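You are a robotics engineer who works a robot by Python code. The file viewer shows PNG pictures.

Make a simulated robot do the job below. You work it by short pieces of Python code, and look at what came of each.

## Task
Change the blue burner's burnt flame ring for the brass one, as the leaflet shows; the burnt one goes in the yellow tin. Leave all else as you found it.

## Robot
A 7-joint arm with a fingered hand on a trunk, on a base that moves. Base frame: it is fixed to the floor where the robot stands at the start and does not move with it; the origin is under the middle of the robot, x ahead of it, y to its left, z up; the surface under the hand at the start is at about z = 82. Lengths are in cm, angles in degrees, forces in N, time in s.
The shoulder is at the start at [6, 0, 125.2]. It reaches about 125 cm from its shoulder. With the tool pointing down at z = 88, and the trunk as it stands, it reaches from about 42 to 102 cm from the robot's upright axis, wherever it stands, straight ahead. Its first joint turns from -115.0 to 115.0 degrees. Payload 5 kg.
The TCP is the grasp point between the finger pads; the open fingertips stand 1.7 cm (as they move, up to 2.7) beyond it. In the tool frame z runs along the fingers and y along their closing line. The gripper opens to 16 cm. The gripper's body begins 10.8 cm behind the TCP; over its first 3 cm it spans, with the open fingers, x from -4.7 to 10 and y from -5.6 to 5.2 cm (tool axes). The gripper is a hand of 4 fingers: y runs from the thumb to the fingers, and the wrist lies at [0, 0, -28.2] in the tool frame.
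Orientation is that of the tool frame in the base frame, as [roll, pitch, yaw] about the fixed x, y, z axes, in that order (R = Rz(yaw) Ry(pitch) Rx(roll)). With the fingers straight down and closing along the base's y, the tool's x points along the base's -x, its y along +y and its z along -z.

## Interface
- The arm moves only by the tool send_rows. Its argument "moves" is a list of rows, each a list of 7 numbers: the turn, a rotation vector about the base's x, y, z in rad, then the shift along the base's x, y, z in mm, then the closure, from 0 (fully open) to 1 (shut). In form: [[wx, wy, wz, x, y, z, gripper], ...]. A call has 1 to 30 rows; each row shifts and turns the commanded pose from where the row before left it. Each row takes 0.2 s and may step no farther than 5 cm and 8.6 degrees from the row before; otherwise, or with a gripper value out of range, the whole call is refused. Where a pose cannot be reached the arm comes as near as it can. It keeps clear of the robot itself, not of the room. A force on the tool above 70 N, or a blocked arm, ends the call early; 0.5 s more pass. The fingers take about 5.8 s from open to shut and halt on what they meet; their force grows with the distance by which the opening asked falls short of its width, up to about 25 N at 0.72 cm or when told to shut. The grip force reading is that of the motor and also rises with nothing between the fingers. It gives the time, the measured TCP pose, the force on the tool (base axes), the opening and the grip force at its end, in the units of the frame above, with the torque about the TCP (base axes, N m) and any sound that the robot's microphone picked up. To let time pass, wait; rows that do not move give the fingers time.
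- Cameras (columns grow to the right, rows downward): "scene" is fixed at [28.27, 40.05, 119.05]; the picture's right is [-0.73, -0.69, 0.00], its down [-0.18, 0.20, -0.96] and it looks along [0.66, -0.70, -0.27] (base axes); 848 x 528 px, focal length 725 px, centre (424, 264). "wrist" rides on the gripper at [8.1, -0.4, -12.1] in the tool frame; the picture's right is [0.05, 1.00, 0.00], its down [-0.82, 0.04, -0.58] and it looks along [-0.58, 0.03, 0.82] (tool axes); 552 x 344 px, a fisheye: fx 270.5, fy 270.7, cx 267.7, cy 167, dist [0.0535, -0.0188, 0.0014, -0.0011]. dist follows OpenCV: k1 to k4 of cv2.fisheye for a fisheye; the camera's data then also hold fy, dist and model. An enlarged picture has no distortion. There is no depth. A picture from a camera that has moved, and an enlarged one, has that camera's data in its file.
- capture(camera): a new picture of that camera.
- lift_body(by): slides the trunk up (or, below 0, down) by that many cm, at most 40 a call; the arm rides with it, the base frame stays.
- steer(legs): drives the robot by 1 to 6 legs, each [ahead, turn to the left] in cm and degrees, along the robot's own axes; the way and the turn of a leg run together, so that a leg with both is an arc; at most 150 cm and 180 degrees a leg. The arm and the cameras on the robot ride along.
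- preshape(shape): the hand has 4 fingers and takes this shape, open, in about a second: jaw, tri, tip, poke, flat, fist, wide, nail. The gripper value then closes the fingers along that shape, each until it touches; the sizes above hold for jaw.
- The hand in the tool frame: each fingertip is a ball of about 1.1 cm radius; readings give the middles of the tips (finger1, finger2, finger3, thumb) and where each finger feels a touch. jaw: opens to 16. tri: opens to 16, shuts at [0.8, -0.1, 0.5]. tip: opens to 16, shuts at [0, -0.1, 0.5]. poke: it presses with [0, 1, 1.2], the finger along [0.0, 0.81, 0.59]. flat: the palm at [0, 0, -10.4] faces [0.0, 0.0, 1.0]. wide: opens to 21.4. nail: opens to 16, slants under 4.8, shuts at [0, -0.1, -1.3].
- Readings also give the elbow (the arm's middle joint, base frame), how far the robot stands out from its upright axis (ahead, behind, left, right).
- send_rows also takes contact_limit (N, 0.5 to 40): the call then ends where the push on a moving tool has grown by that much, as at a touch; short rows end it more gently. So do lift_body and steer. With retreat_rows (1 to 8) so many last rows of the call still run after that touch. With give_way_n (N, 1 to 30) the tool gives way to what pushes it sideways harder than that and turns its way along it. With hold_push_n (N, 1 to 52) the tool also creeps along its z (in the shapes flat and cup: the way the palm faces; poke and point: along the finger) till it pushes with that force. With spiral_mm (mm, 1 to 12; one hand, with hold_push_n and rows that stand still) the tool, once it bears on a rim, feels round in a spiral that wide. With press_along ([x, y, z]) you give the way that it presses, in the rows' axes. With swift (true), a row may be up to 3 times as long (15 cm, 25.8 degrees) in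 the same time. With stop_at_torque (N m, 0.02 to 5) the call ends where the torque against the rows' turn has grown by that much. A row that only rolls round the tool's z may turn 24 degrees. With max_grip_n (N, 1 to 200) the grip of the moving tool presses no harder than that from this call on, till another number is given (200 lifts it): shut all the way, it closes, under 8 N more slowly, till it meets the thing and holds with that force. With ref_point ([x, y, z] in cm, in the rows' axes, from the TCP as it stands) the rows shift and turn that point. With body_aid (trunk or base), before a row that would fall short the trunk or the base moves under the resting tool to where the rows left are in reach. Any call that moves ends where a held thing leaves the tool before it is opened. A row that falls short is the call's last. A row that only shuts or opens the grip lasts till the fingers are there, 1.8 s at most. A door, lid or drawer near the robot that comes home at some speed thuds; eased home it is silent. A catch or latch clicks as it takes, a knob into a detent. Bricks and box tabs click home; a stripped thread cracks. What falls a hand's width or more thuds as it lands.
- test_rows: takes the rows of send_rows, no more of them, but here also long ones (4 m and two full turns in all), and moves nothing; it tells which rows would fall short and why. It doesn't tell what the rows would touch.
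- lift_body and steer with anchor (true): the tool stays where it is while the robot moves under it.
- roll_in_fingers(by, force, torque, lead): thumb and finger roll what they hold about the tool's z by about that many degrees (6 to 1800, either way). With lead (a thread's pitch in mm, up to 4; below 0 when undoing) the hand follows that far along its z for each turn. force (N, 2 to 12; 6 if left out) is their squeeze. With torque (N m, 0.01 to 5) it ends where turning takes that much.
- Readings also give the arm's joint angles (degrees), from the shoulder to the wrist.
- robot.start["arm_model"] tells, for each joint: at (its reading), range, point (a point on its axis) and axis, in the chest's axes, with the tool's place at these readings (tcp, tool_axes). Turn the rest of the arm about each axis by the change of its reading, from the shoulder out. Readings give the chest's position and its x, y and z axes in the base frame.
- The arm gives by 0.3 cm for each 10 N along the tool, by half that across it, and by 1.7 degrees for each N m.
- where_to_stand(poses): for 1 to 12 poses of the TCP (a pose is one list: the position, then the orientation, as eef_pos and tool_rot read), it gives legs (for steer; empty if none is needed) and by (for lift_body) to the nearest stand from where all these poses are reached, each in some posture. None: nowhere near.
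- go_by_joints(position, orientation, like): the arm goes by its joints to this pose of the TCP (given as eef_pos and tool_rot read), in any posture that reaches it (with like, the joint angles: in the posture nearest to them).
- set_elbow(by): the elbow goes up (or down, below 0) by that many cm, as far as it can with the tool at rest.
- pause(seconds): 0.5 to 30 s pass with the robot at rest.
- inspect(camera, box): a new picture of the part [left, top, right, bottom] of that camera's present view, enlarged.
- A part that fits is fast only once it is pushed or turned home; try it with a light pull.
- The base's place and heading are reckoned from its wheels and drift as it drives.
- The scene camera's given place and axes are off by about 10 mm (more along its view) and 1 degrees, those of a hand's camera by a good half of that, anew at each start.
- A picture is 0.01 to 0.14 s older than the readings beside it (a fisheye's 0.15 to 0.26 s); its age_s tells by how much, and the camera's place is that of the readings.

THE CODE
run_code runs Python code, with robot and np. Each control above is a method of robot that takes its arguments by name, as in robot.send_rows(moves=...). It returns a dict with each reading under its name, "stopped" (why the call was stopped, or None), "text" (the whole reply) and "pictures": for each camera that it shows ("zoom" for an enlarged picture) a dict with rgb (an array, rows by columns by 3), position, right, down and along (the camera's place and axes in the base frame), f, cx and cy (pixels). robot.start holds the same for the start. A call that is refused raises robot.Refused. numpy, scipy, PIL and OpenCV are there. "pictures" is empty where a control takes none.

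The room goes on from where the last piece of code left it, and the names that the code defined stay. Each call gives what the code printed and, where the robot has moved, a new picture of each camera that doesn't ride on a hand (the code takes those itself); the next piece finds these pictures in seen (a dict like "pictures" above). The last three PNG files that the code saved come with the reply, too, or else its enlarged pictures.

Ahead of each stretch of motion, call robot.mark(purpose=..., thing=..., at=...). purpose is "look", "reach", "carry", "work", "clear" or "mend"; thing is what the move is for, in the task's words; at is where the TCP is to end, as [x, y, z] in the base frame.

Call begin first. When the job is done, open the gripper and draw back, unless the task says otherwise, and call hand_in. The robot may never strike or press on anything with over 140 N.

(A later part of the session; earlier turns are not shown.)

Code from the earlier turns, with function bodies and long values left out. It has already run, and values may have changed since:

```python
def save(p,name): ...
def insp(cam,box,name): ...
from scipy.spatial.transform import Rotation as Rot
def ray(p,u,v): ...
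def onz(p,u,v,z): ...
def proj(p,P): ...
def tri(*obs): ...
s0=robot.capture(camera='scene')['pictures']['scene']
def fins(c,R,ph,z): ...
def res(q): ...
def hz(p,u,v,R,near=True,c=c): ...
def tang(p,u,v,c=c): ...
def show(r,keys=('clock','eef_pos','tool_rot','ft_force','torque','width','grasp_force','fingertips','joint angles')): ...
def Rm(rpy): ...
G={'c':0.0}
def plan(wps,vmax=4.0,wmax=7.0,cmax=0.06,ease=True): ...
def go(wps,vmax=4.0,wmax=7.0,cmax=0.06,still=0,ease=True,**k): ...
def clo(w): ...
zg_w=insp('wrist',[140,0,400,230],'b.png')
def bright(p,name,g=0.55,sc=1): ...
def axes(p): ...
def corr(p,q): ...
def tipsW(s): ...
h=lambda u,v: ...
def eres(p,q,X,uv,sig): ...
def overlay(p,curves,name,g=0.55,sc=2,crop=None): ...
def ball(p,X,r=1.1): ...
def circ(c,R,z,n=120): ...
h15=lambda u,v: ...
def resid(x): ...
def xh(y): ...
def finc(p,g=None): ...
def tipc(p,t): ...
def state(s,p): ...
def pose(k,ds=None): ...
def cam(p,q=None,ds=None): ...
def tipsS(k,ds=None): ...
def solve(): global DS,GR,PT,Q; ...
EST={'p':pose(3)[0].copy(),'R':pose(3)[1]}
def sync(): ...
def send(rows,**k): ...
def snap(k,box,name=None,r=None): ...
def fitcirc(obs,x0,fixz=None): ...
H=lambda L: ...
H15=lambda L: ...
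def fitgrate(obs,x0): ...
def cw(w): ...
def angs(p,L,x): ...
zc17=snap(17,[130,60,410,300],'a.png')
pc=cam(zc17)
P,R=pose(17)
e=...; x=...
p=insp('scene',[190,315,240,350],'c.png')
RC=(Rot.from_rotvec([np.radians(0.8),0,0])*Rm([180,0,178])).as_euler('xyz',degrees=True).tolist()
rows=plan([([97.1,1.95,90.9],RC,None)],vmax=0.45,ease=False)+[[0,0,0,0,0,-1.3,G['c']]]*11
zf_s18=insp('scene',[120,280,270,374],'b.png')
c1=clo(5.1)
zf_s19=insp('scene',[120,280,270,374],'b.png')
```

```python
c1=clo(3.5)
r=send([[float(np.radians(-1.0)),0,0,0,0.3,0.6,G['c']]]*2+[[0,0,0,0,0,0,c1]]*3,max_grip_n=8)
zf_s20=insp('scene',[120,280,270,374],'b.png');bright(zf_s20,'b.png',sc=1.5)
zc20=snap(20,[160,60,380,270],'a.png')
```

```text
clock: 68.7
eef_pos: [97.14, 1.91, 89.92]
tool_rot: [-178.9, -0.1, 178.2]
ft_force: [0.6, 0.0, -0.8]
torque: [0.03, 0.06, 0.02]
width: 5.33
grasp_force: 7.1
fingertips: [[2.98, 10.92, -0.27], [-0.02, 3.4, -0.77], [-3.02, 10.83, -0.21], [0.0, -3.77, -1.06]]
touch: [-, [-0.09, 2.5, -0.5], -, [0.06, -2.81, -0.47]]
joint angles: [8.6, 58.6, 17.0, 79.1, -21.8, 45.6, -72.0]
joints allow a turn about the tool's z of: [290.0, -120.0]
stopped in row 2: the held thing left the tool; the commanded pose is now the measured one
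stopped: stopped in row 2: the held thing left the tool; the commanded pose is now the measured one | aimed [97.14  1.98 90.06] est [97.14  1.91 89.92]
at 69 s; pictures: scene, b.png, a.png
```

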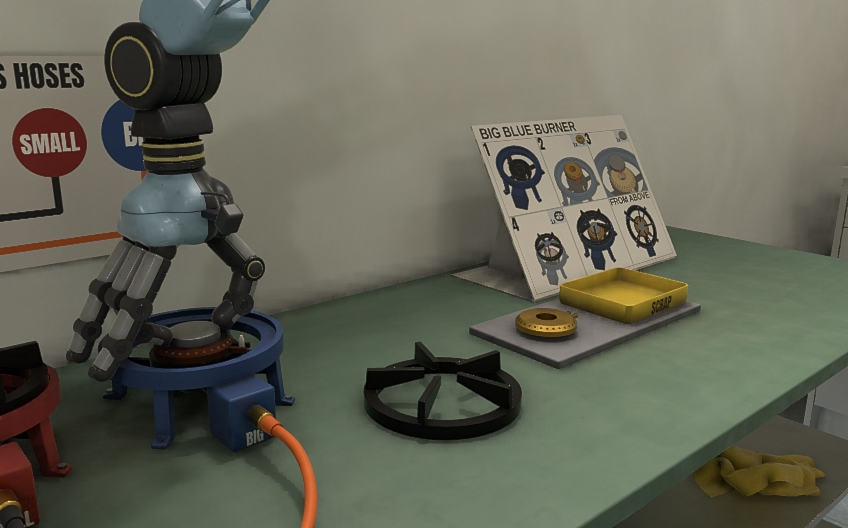

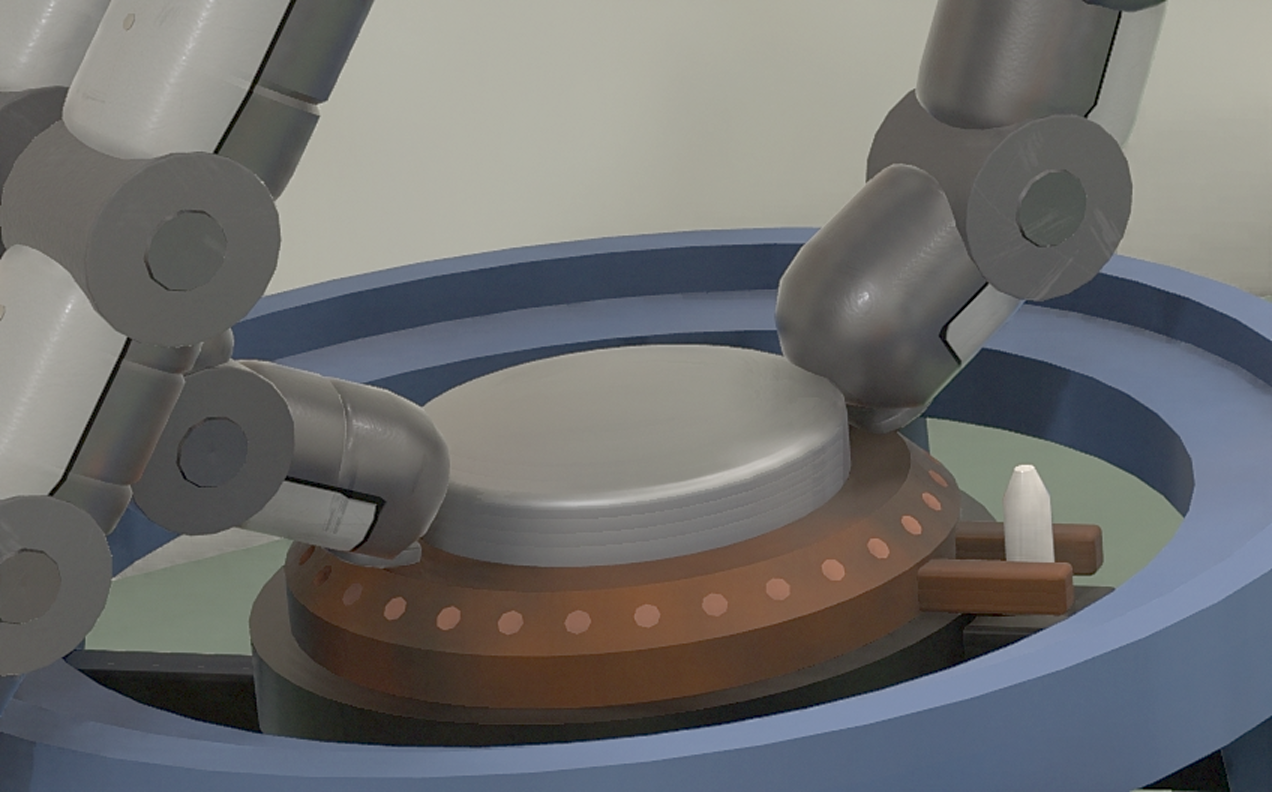

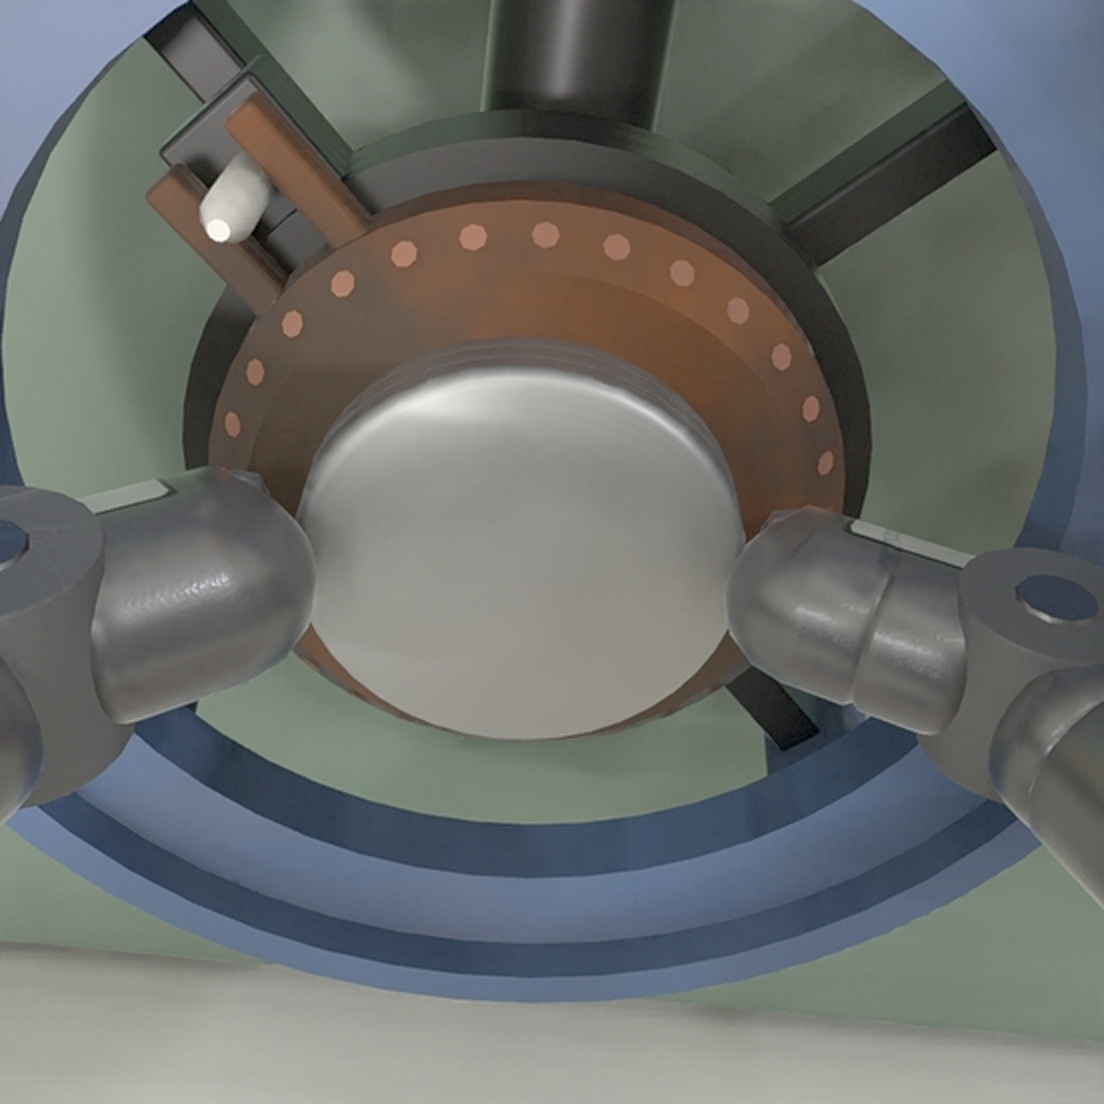

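```python
r=send([[0,0,0,0,0,0,1.0]]*2,max_grip_n=9,hold_push_n=2)
zf_s21=insp('scene',[120,280,270,374],'c.png');bright(zf_s21,'c.png',sc=1.5)
GRIP_C=dict(p=EST['p'].copy(),R=EST['R'])
if r['width']>4:
    robot.mark(purpose='carry',thing='burner cap',at=[95,-18,83.5])
    r=send([[0,0,0,0,0,dz,1.0] for dz in (1.5,2,2,2.5)]+[[0,0,0,0,0,0,1.0]]*3)
zf_s22=insp('scene',[120,280,270,374],'b.png');bright(zf_s22,'b.png',sc=1.5)
zc22=snap(22,[160,60,380,270],'a.png')
```

```text
clock: 69.9
eef_pos: [97.09, 1.94, 89.75]
tool_rot: [-178.9, -0.1, 178.2]
ft_force: [-0.6, 0.1, 1.8]
mean force: [-0.19, -0.13, 1.2]
torque: [-0.05, -0.01, 0.04]
width: 4.97
grasp_force: 5.2
fingertips: [[2.89, 11.05, -0.28], [-0.07, 3.37, -1.05], [-2.97, 10.89, -0.23], [0.01, -3.72, -1.16]]
touch: [-, [-0.1, 2.49, -0.69], -, [0.11, -2.79, -0.58]]
joint angles: [8.5, 58.8, 16.9, 79.1, -21.9, 45.5, -72.0]
joints allow a turn about the tool's z of: [290.0, -120.0]
stopped: None | aimed [97.14  1.91 89.92] est [97.09  1.94 89.75] 

clock: 71.3
eef_pos: [97.16, 2.01, 90.61]
tool_rot: [-179.0, -0.1, 178.2]
ft_force: [0.0, 0.5, 0.2]
mean force: [-0.33, -0.16, 0.06]
torque: [0.02, -0.01, 0.01]
width: 3.24
grasp_force: 0.0
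fingertips: [[3.01, 11.62, -0.83], [-0.01, 2.31, -1.3], [-3.07, 11.12, -0.38], [0.03, -2.95, -1.55]]
joint angles: [8.7, 58.2, 17.1, 79.2, -21.7, 46.0, -72.1]
joints allow a turn about the tool's z of: [290.0, -120.0]
stopped in row 6: the held thing left the tool; the commanded pose is now the measured one
stopped: stopped in row 6: the held thing left the tool; the commanded pose is now the measured one | aimed [97.09  1.94 90.55] est [97.16  2.01 90.61]
at 72 s; pictures: scene, c.png, b.png, a.png
```

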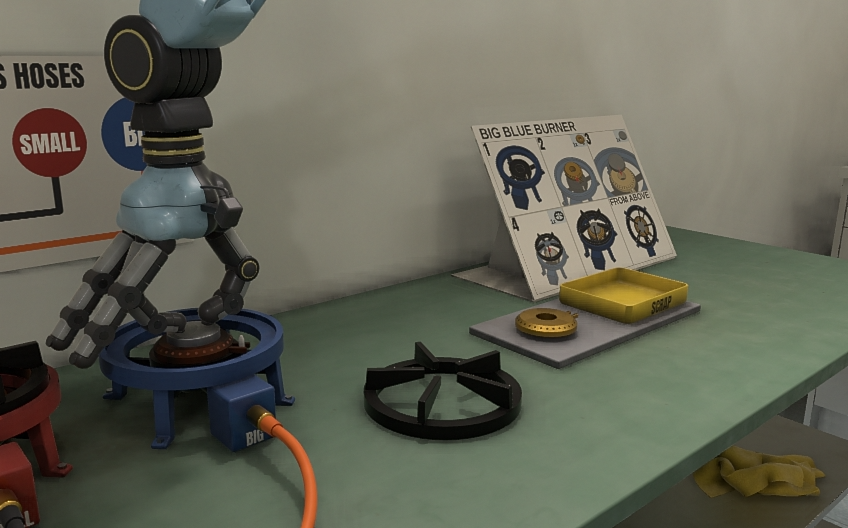

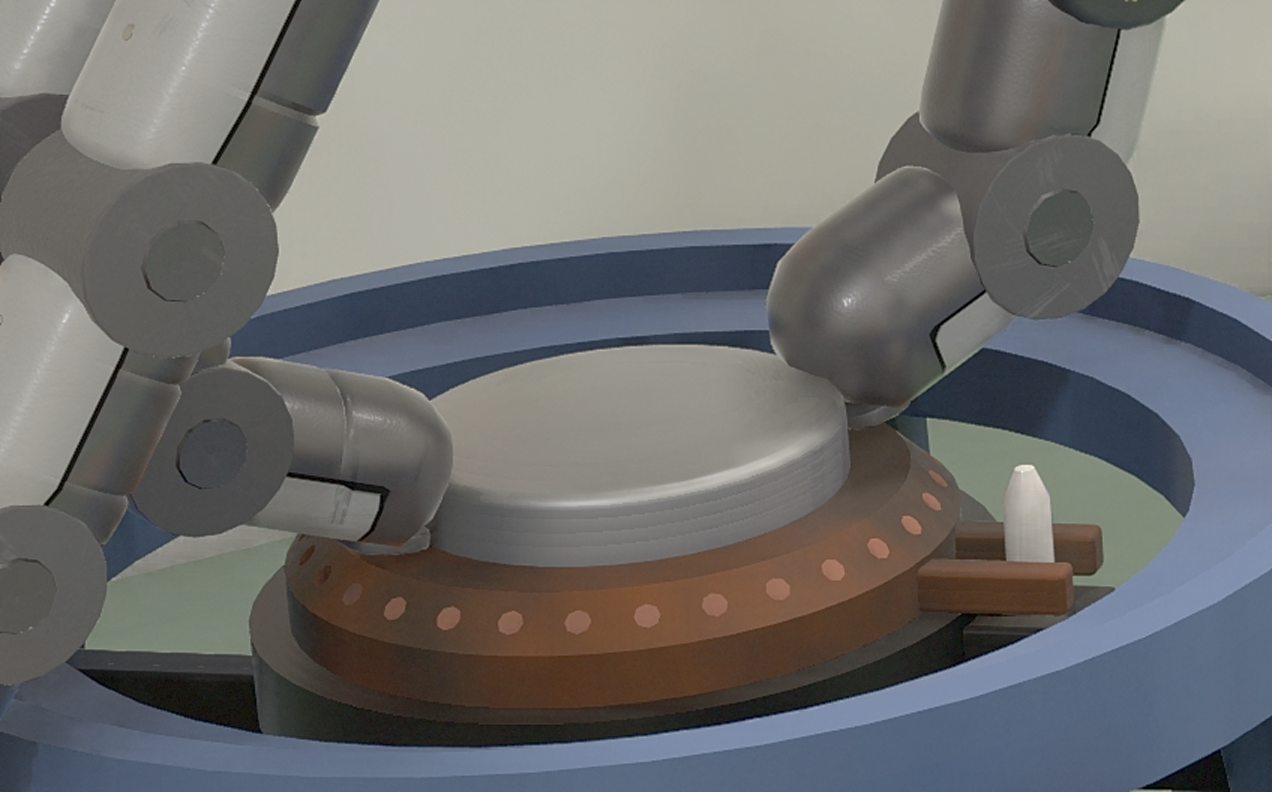

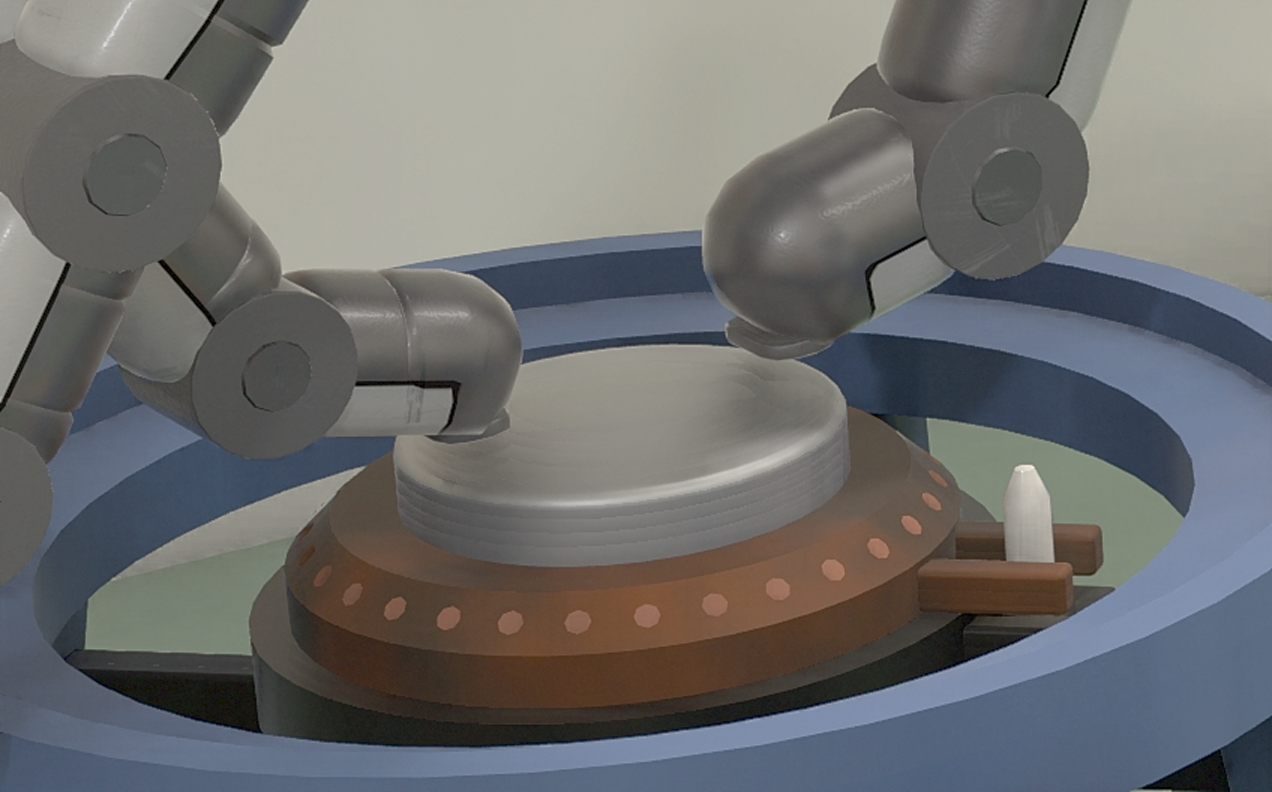

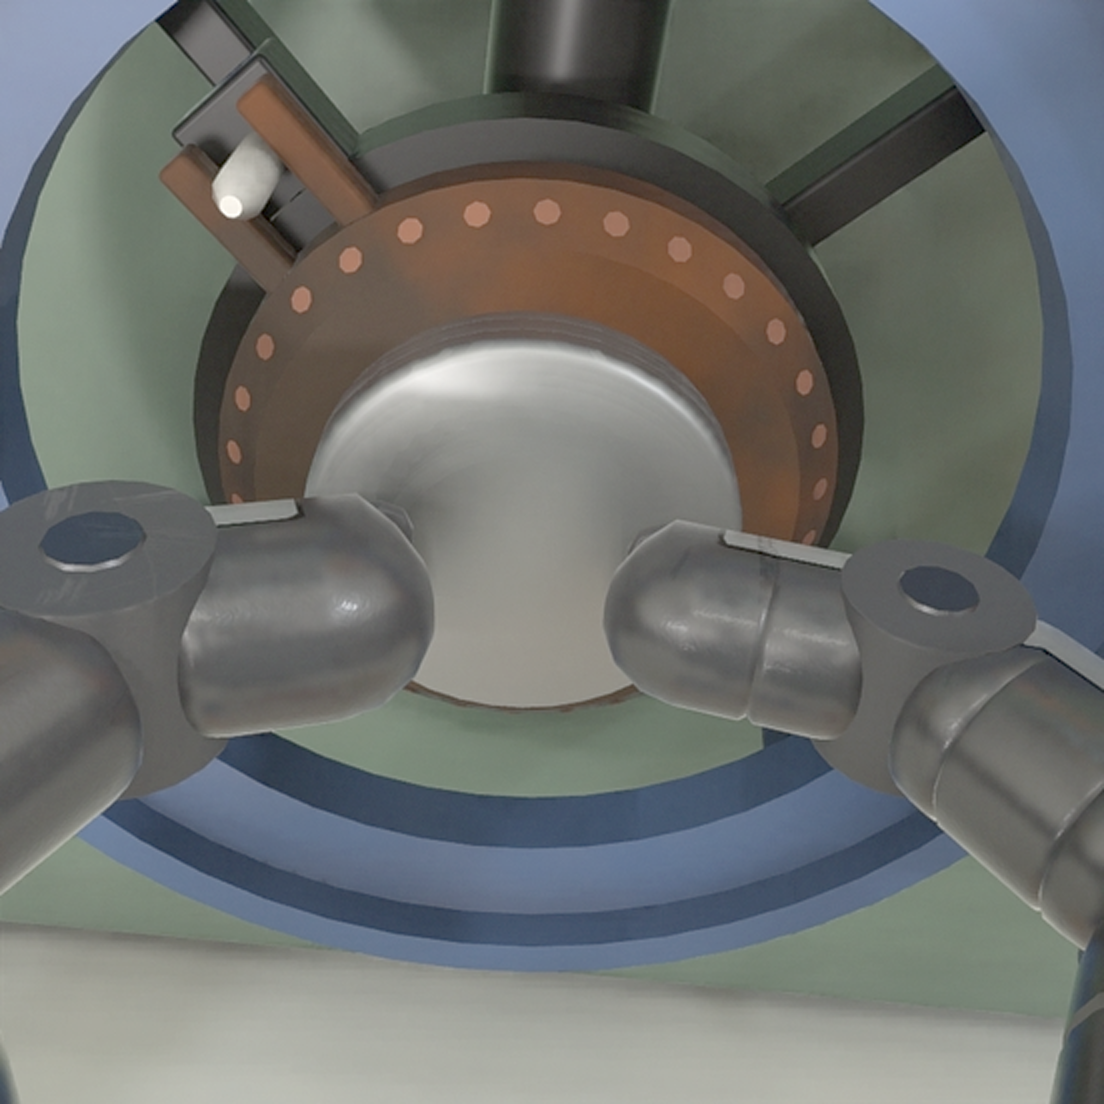

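```python
robot.mark(purpose='mend',thing='burner cap',at=[97.1,1.9,93.0])
G['c']=clo(4.5)
RC=(Rot.from_rotvec([np.radians(3.6),0,0])*Rm([180,0,178])).as_euler('xyz',degrees=True).tolist()
r=go([([97.12,1.9,93.0],RC,None)],vmax=1.0,ease=False)
r=show(robot.preshape(shape='jaw'));G['c']=0.0;sync()
robot.mark(purpose='reach',thing='burner cap',at=[97.12,1.9,91.0])
c=clo(5.4)
r=send([[0,0,0,0,0,0,clo(11)],[0,0,0,0,0,0,clo(6.5)],[0,0,0,0,0,-3,c],[0,0,0,0,0,-4,c],[0,0,0,0,0,-4,c],[0,0,0,0,0,-3,c]])
zf_s23=insp('scene',[120,280,270,374],'b.png');bright(zf_s23,'b.png',sc=1.5)
zc23=snap(23,[160,60,380,270],'a.png')
```

```text
clock: 73.2
eef_pos: [96.99, 1.95, 92.96]
tool_rot: [176.5, -0.4, 178.2]
ft_force: [0.1, 0.1, 0.1]
torque: [0.03, -0.03, 0.01]
width: 4.72
grasp_force: 0.1
fingertips: [[3.05, 12.38, -1.5], [-0.01, 3.37, -1.1], [-3.02, 12.39, -1.5], [-0.03, -3.41, -1.26]]
joint angles: [12.5, 56.9, 20.7, 79.6, -18.9, 47.1, -75.8]
joints allow a turn about the tool's z of: [300.0, -120.0]
stopped: None | aimed [97.12  1.9  93.  ] est [97.08  1.92 92.99] 

clock: 74.1
eef_pos: [97.04, 1.91, 93.0]
tool_rot: [176.5, -0.4, 178.2]
ft_force: [-0.1, -0.5, -0.3]
torque: [0.04, -0.02, -0.01]
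width: 15.91
grasp_force: 0.1
shape: jaw
fingertips: [[3.05, 9.22, 0.61], [-0.09, 9.04, 0.54], [-3.03, 9.16, 0.61], [-0.02, -8.84, 0.57]]
joint angles: [12.6, 56.9, 20.7, 79.6, -18.9, 47.1, -75.8]
elbow: [61.2, -8.33, 149.24]
trunk travel left (down, up): [-60.7, 38.3]
robot x, y, heading: [12.01, -0.05, 0.0]
stands out: [91.4, 31.0, 35.0, 35.0]
chest position: [11.83, 0.01, 125.19]
chest axes: [[1.0, 0.0006, -0.0001], [-0.0006, 1.0, 0.0], [0.0001, 0.0, 1.0]]
clock: 78.2
eef_pos: [97.04, 1.78, 91.62]
tool_rot: [176.5, -0.4, 178.2]
ft_force: [-0.5, 0.2, -0.5]
torque: [0.02, 0.0, -0.02]
width: 5.38
grasp_force: 0.0
fingertips: [[3.06, 3.73, 0.62], [0.05, 3.68, 0.54], [-3.04, 3.7, 0.6], [-0.03, -4.03, 0.44]]
joint angles: [12.3, 58.0, 20.5, 79.3, -19.2, 46.3, -75.8]
joints allow a turn about the tool's z of: [300.0, -120.0]
stopped: None | aimed [97.08  1.92 91.59] est [97.07  1.87 91.6 ]
at 78 s; pictures: scene, b.png, a.png
```

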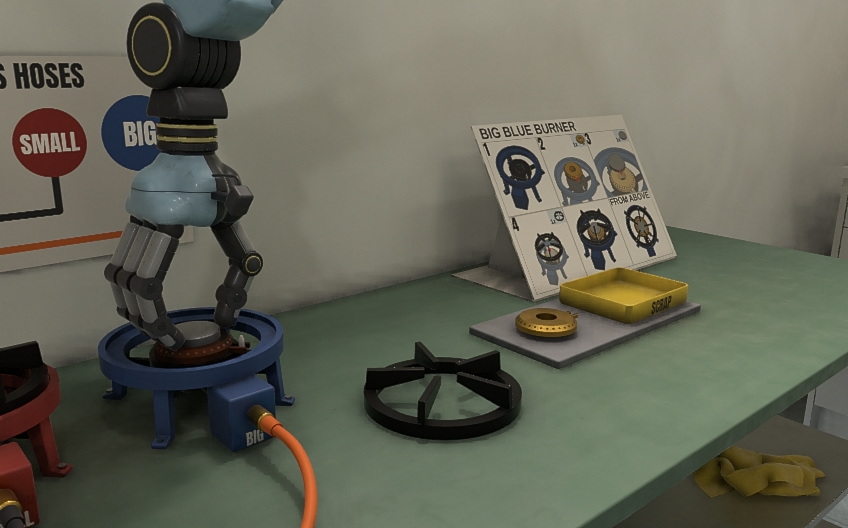

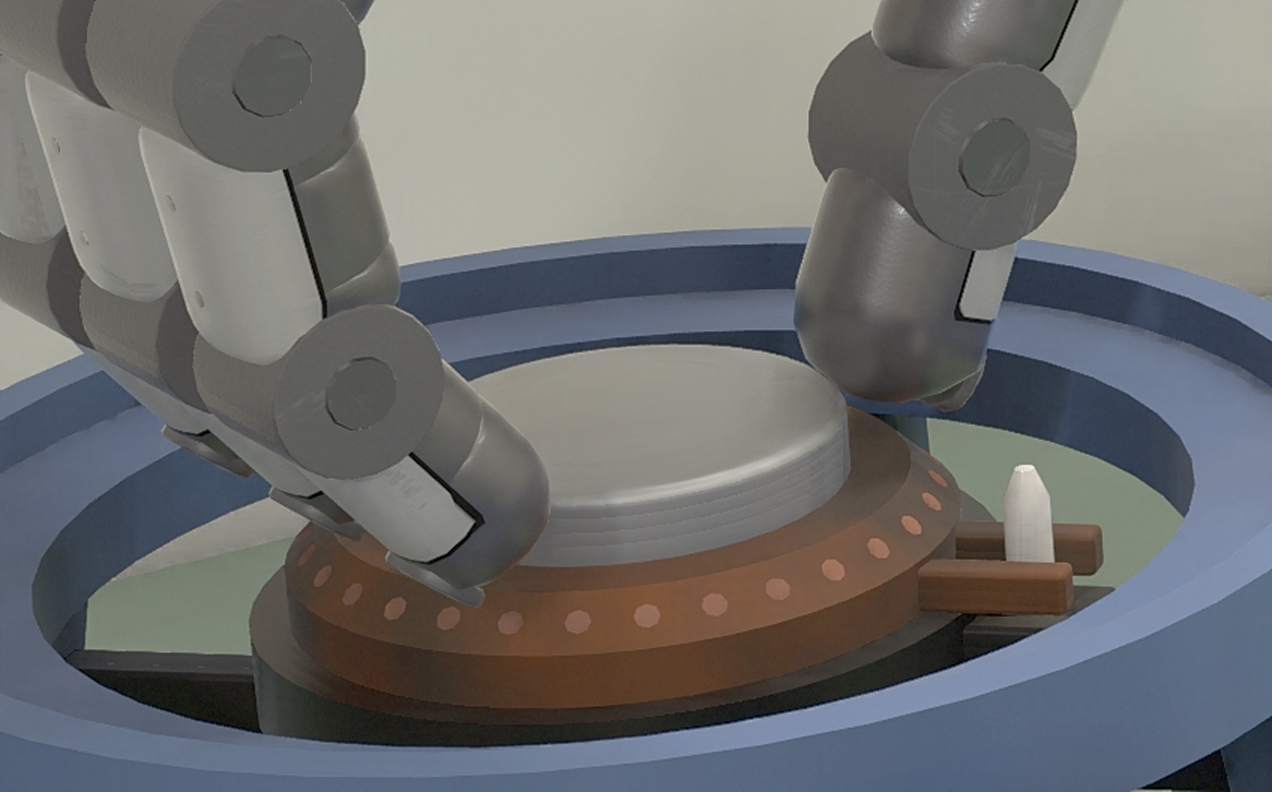

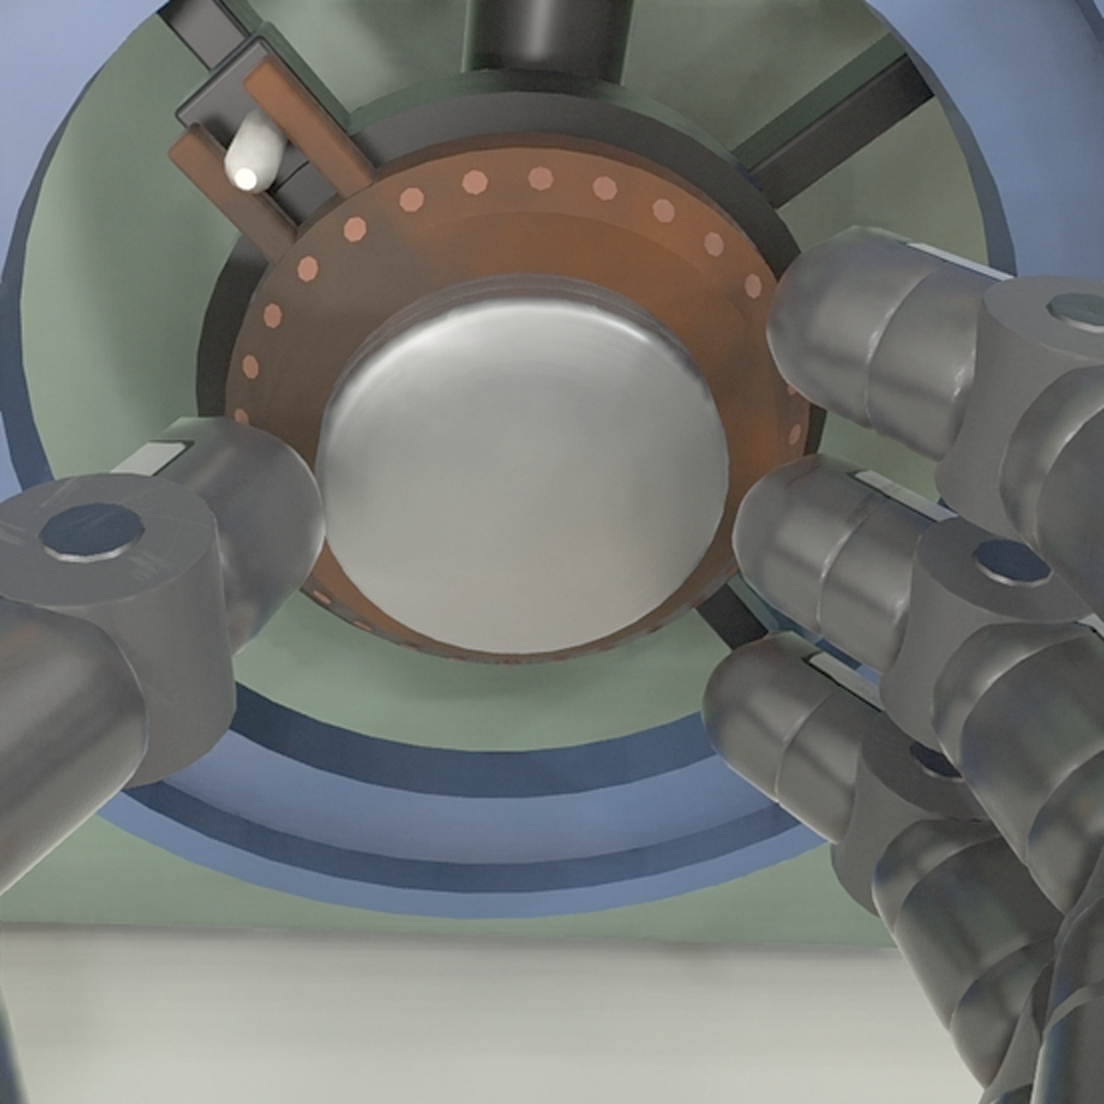

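```python
c=G['c']
r=send([[0,0,0,0.2,-0.1,-2.5,c],[0,0,0,0.2,-0.1,-2.5,c],[0,0,0,0,0,-1.5,c],[0,0,0,0,0,-1.5,c],[0,0,0,0,0,0,c]])
zf_s24=insp('scene',[120,280,270,374],'c.png');bright(zf_s24,'c.png',sc=1.5)
r=send([[0,0,0,0,0,0,clo(2.5)]]*4,max_grip_n=14)
zf_s25=insp('scene',[120,280,270,374],'b.png');bright(zf_s25,'b.png',sc=1.5)
zc25=snap(25,[160,60,380,270],'a.png')
```

```text
clock: 79.4
eef_pos: [97.09, 1.75, 91.1]
tool_rot: [176.7, -0.3, 178.3]
ft_force: [0.1, -0.3, 5.4]
torque: [-0.17, -0.02, -0.02]
width: 5.41
grasp_force: 0.0
fingertips: [[3.06, 3.73, 0.62], [0.05, 3.68, 0.54], [-3.04, 3.7, 0.6], [0.01, -3.87, 0.45]]
touch: [-, -, -, [0.02, -3.48, 1.36]]
joint angles: [12.1, 58.5, 20.2, 79.1, -19.4, 46.0, -75.5]
joints allow a turn about the tool's z of: [300.0, -120.0]
stopped: None | aimed [97.11  1.85 90.8 ] est [97.1   1.82 90.89] 

clock: 81.0
eef_pos: [97.14, 1.78, 91.13]
tool_rot: [176.7, 0.4, 178.1]
ft_force: [-0.8, -1.7, 9.5]
mean force: [-0.63, -1.27, 8.26]
torque: [-0.15, -0.04, -0.02]
width: 4.41
grasp_force: 4.8
fingertips: [[2.96, 2.89, 0.59], [0.05, 3.68, 0.54], [-3.0, 2.77, 0.55], [-0.01, -3.5, 0.43]]
touch: [[2.37, 2.83, 1.86], [0.04, 2.8, 0.86], [-2.4, 2.72, 1.83], [-0.05, -3.24, 1.3]]
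joint angles: [12.2, 58.1, 20.1, 79.6, -19.5, 45.3, -75.4]
joints allow a turn about the tool's z of: [300.0, -120.0]
stopped: None | aimed [97.1   1.82 90.89] est [97.11  1.81 90.96]
at 81 s; pictures: scene, c.png, b.png, a.png
```

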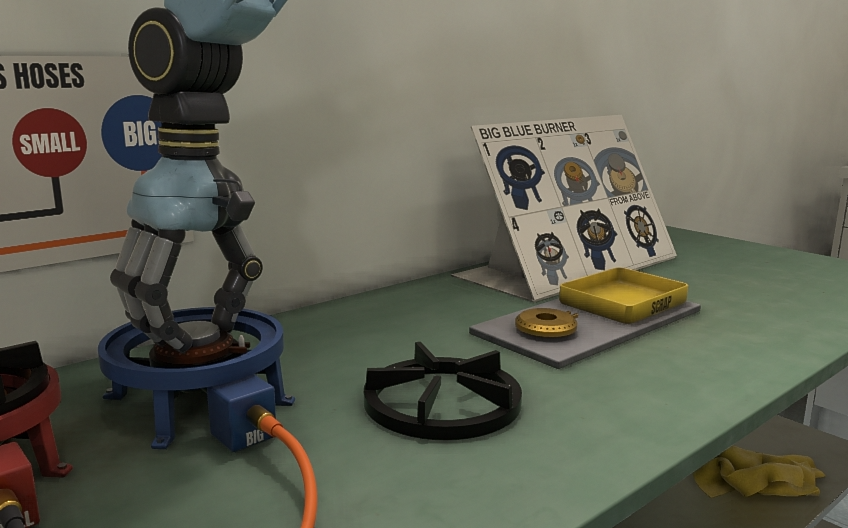

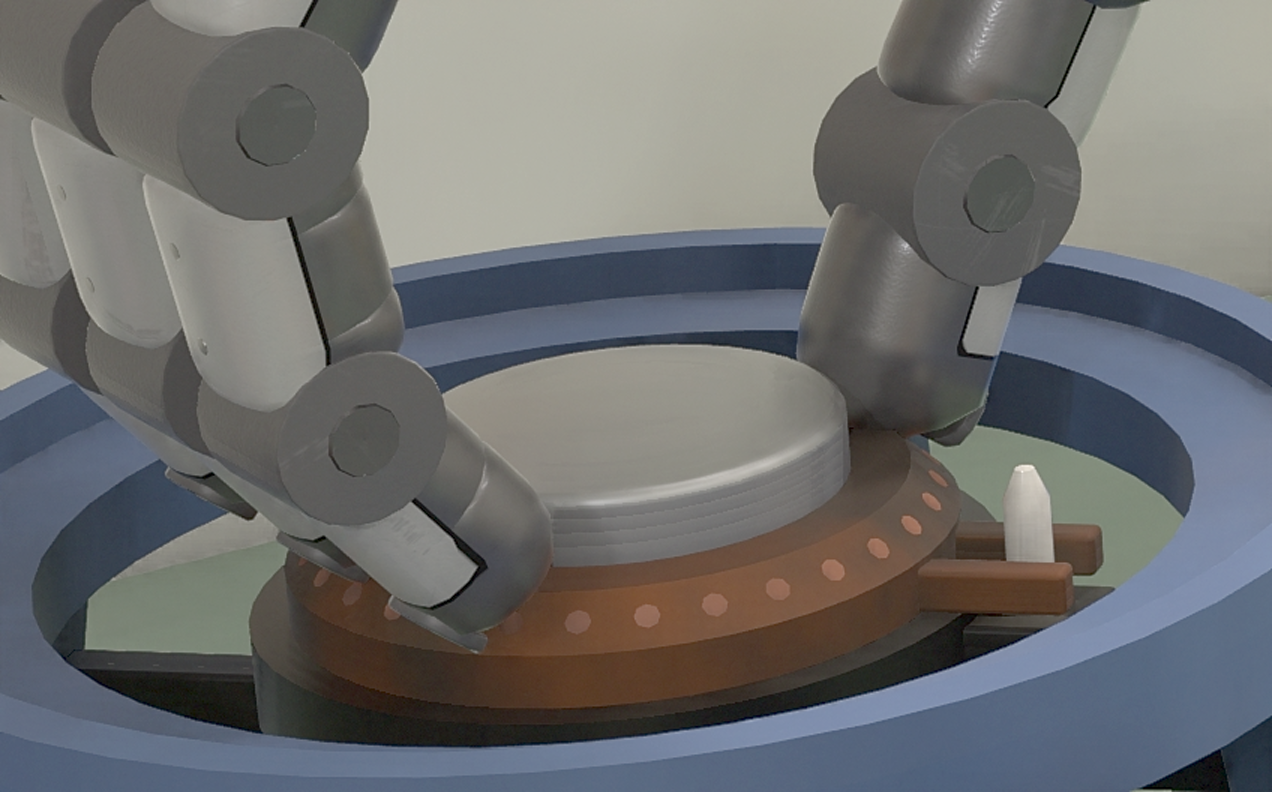

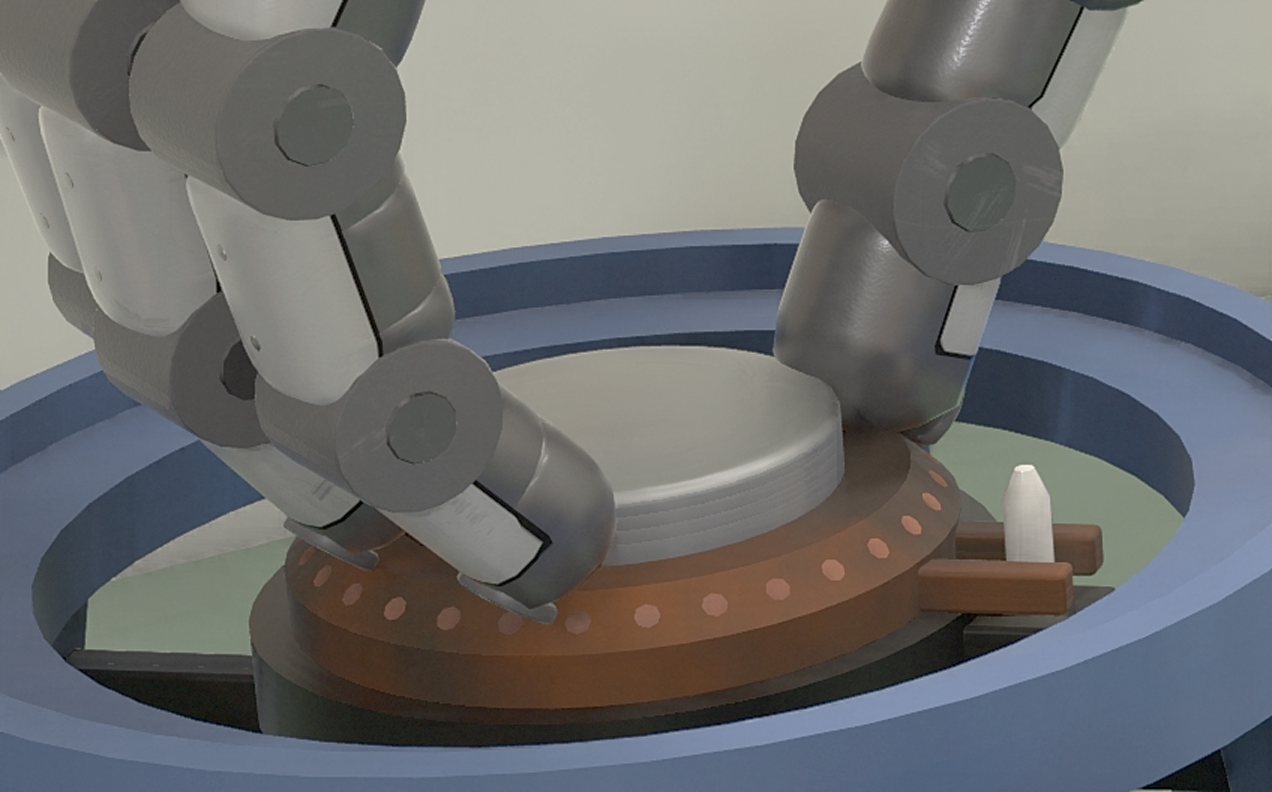

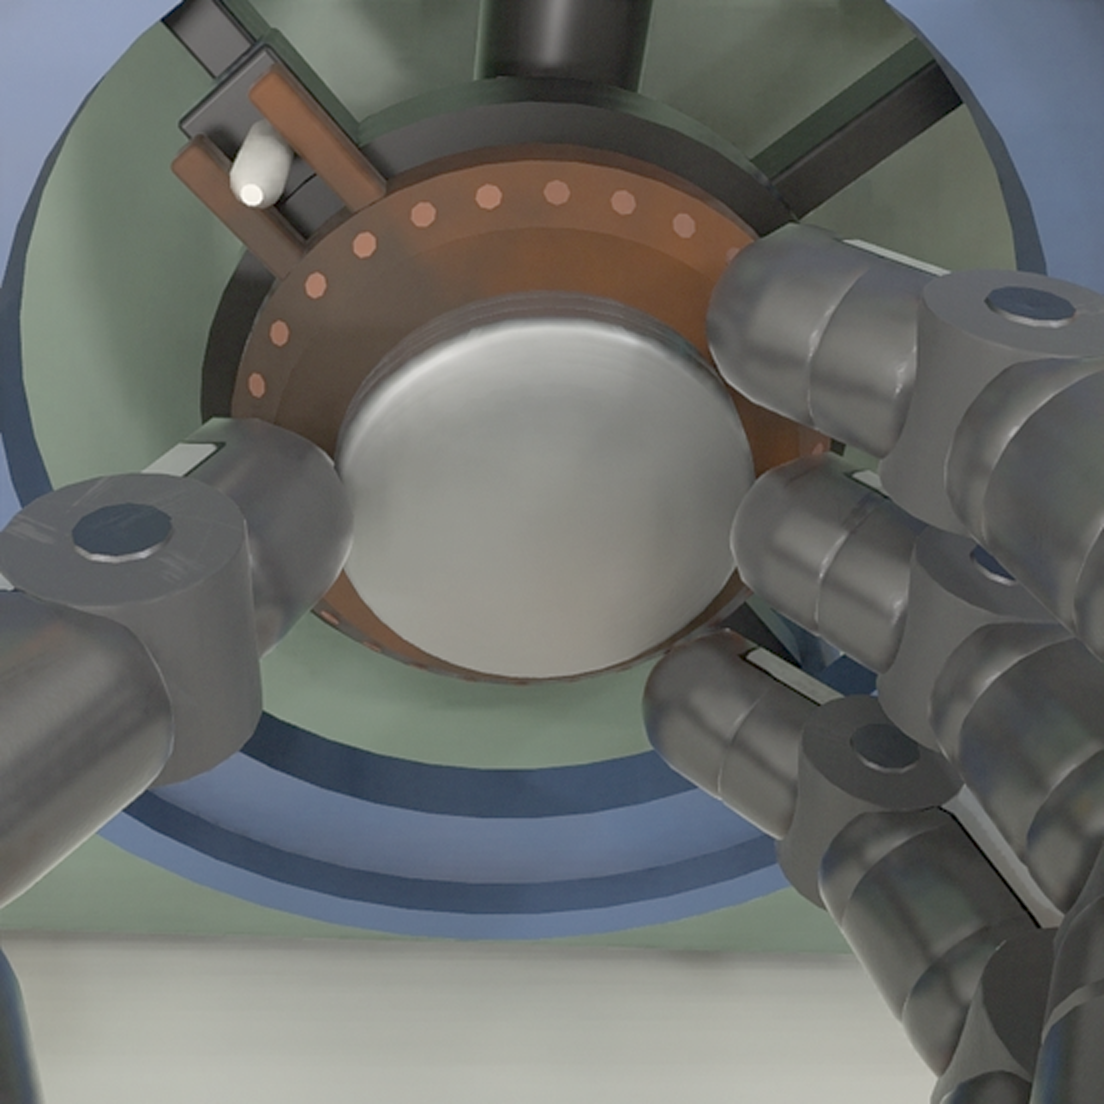

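```python
robot.mark(purpose='carry',thing='burner cap',at=[95,-18,84.3])
r=send([[float(np.radians(-0.6)),0,0,0,0,1.0,1.0]]*2+[[0,0,0,0,0,1.0,1.0]]+[[0,0,0,0,0,0,1.0]]*5,max_grip_n=14)
zf_s26=insp('scene',[120,280,270,374],'b.png');bright(zf_s26,'b.png',sc=1.5)
```

```text
clock: 82.7
eef_pos: [97.13, 1.83, 91.17]
tool_rot: [177.5, -0.1, 178.1]
ft_force: [1.6, -2.6, 3.2]
mean force: [0.87, -2.2, 2.67]
torque: [-0.03, -0.07, -0.02]
width: 4.23
grasp_force: 4.3
fingertips: [[3.03, 2.6, 0.63], [0.01, 3.56, 0.57], [-3.0, 2.77, 0.55], [-0.01, -3.5, 0.43]]
touch: [-, [-0.02, 2.86, 0.88], [-2.42, 2.56, 1.83], [-0.02, -2.84, 1.02]]
joint angles: [11.6, 58.0, 19.6, 79.4, -19.8, 45.8, -74.8]
joints allow a turn about the tool's z of: [290.0, -120.0]
stopped: None | aimed [97.11  1.81 91.26] est [97.12  1.82 91.23]
at 83 s; pictures: scene, b.png
```

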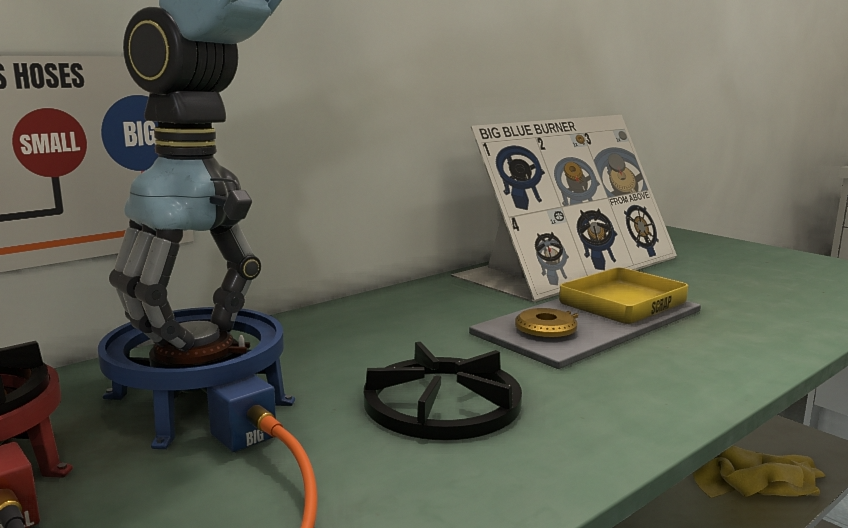

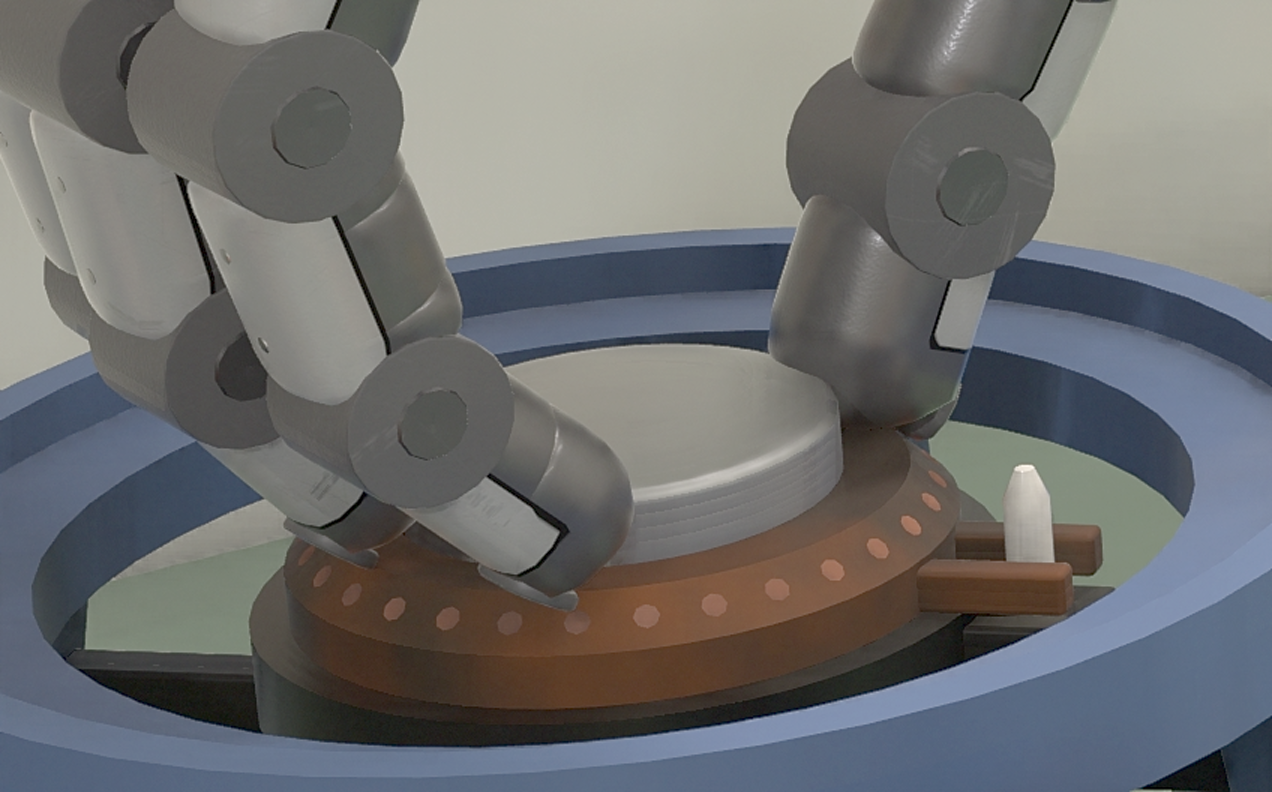

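```python
r=send([[0,0,0,0,0,0,1.0]]*8,max_grip_n=20)
zf_s27=insp('scene',[120,280,270,374],'b.png');bright(zf_s27,'b.png',sc=1.5)
zc27=snap(27,[160,60,380,270],'a.png')
```

```text
clock: 84.4
eef_pos: [97.13, 1.84, 91.17]
tool_rot: [177.5, 0.0, 178.1]
ft_force: [1.2, -1.6, 2.4]
mean force: [1.31, -1.75, 2.48]
torque: [-0.07, -0.03, -0.02]
width: 4.23
grasp_force: 4.9
fingertips: [[3.03, 2.6, 0.63], [0.01, 3.56, 0.57], [-3.0, 2.77, 0.55], [-0.01, -3.5, 0.43]]
touch: [-, [0.01, 2.77, 0.91], [-2.37, 2.49, 1.93], [-0.01, -2.86, 1.02]]
joint angles: [11.5, 58.0, 19.6, 79.5, -19.8, 45.7, -74.8]
joints allow a turn about the tool's z of: [290.0, -120.0]
stopped: None | aimed [97.12  1.82 91.23] est [97.12  1.82 91.21]
at 84 s; pictures: scene, b.png, a.png
```

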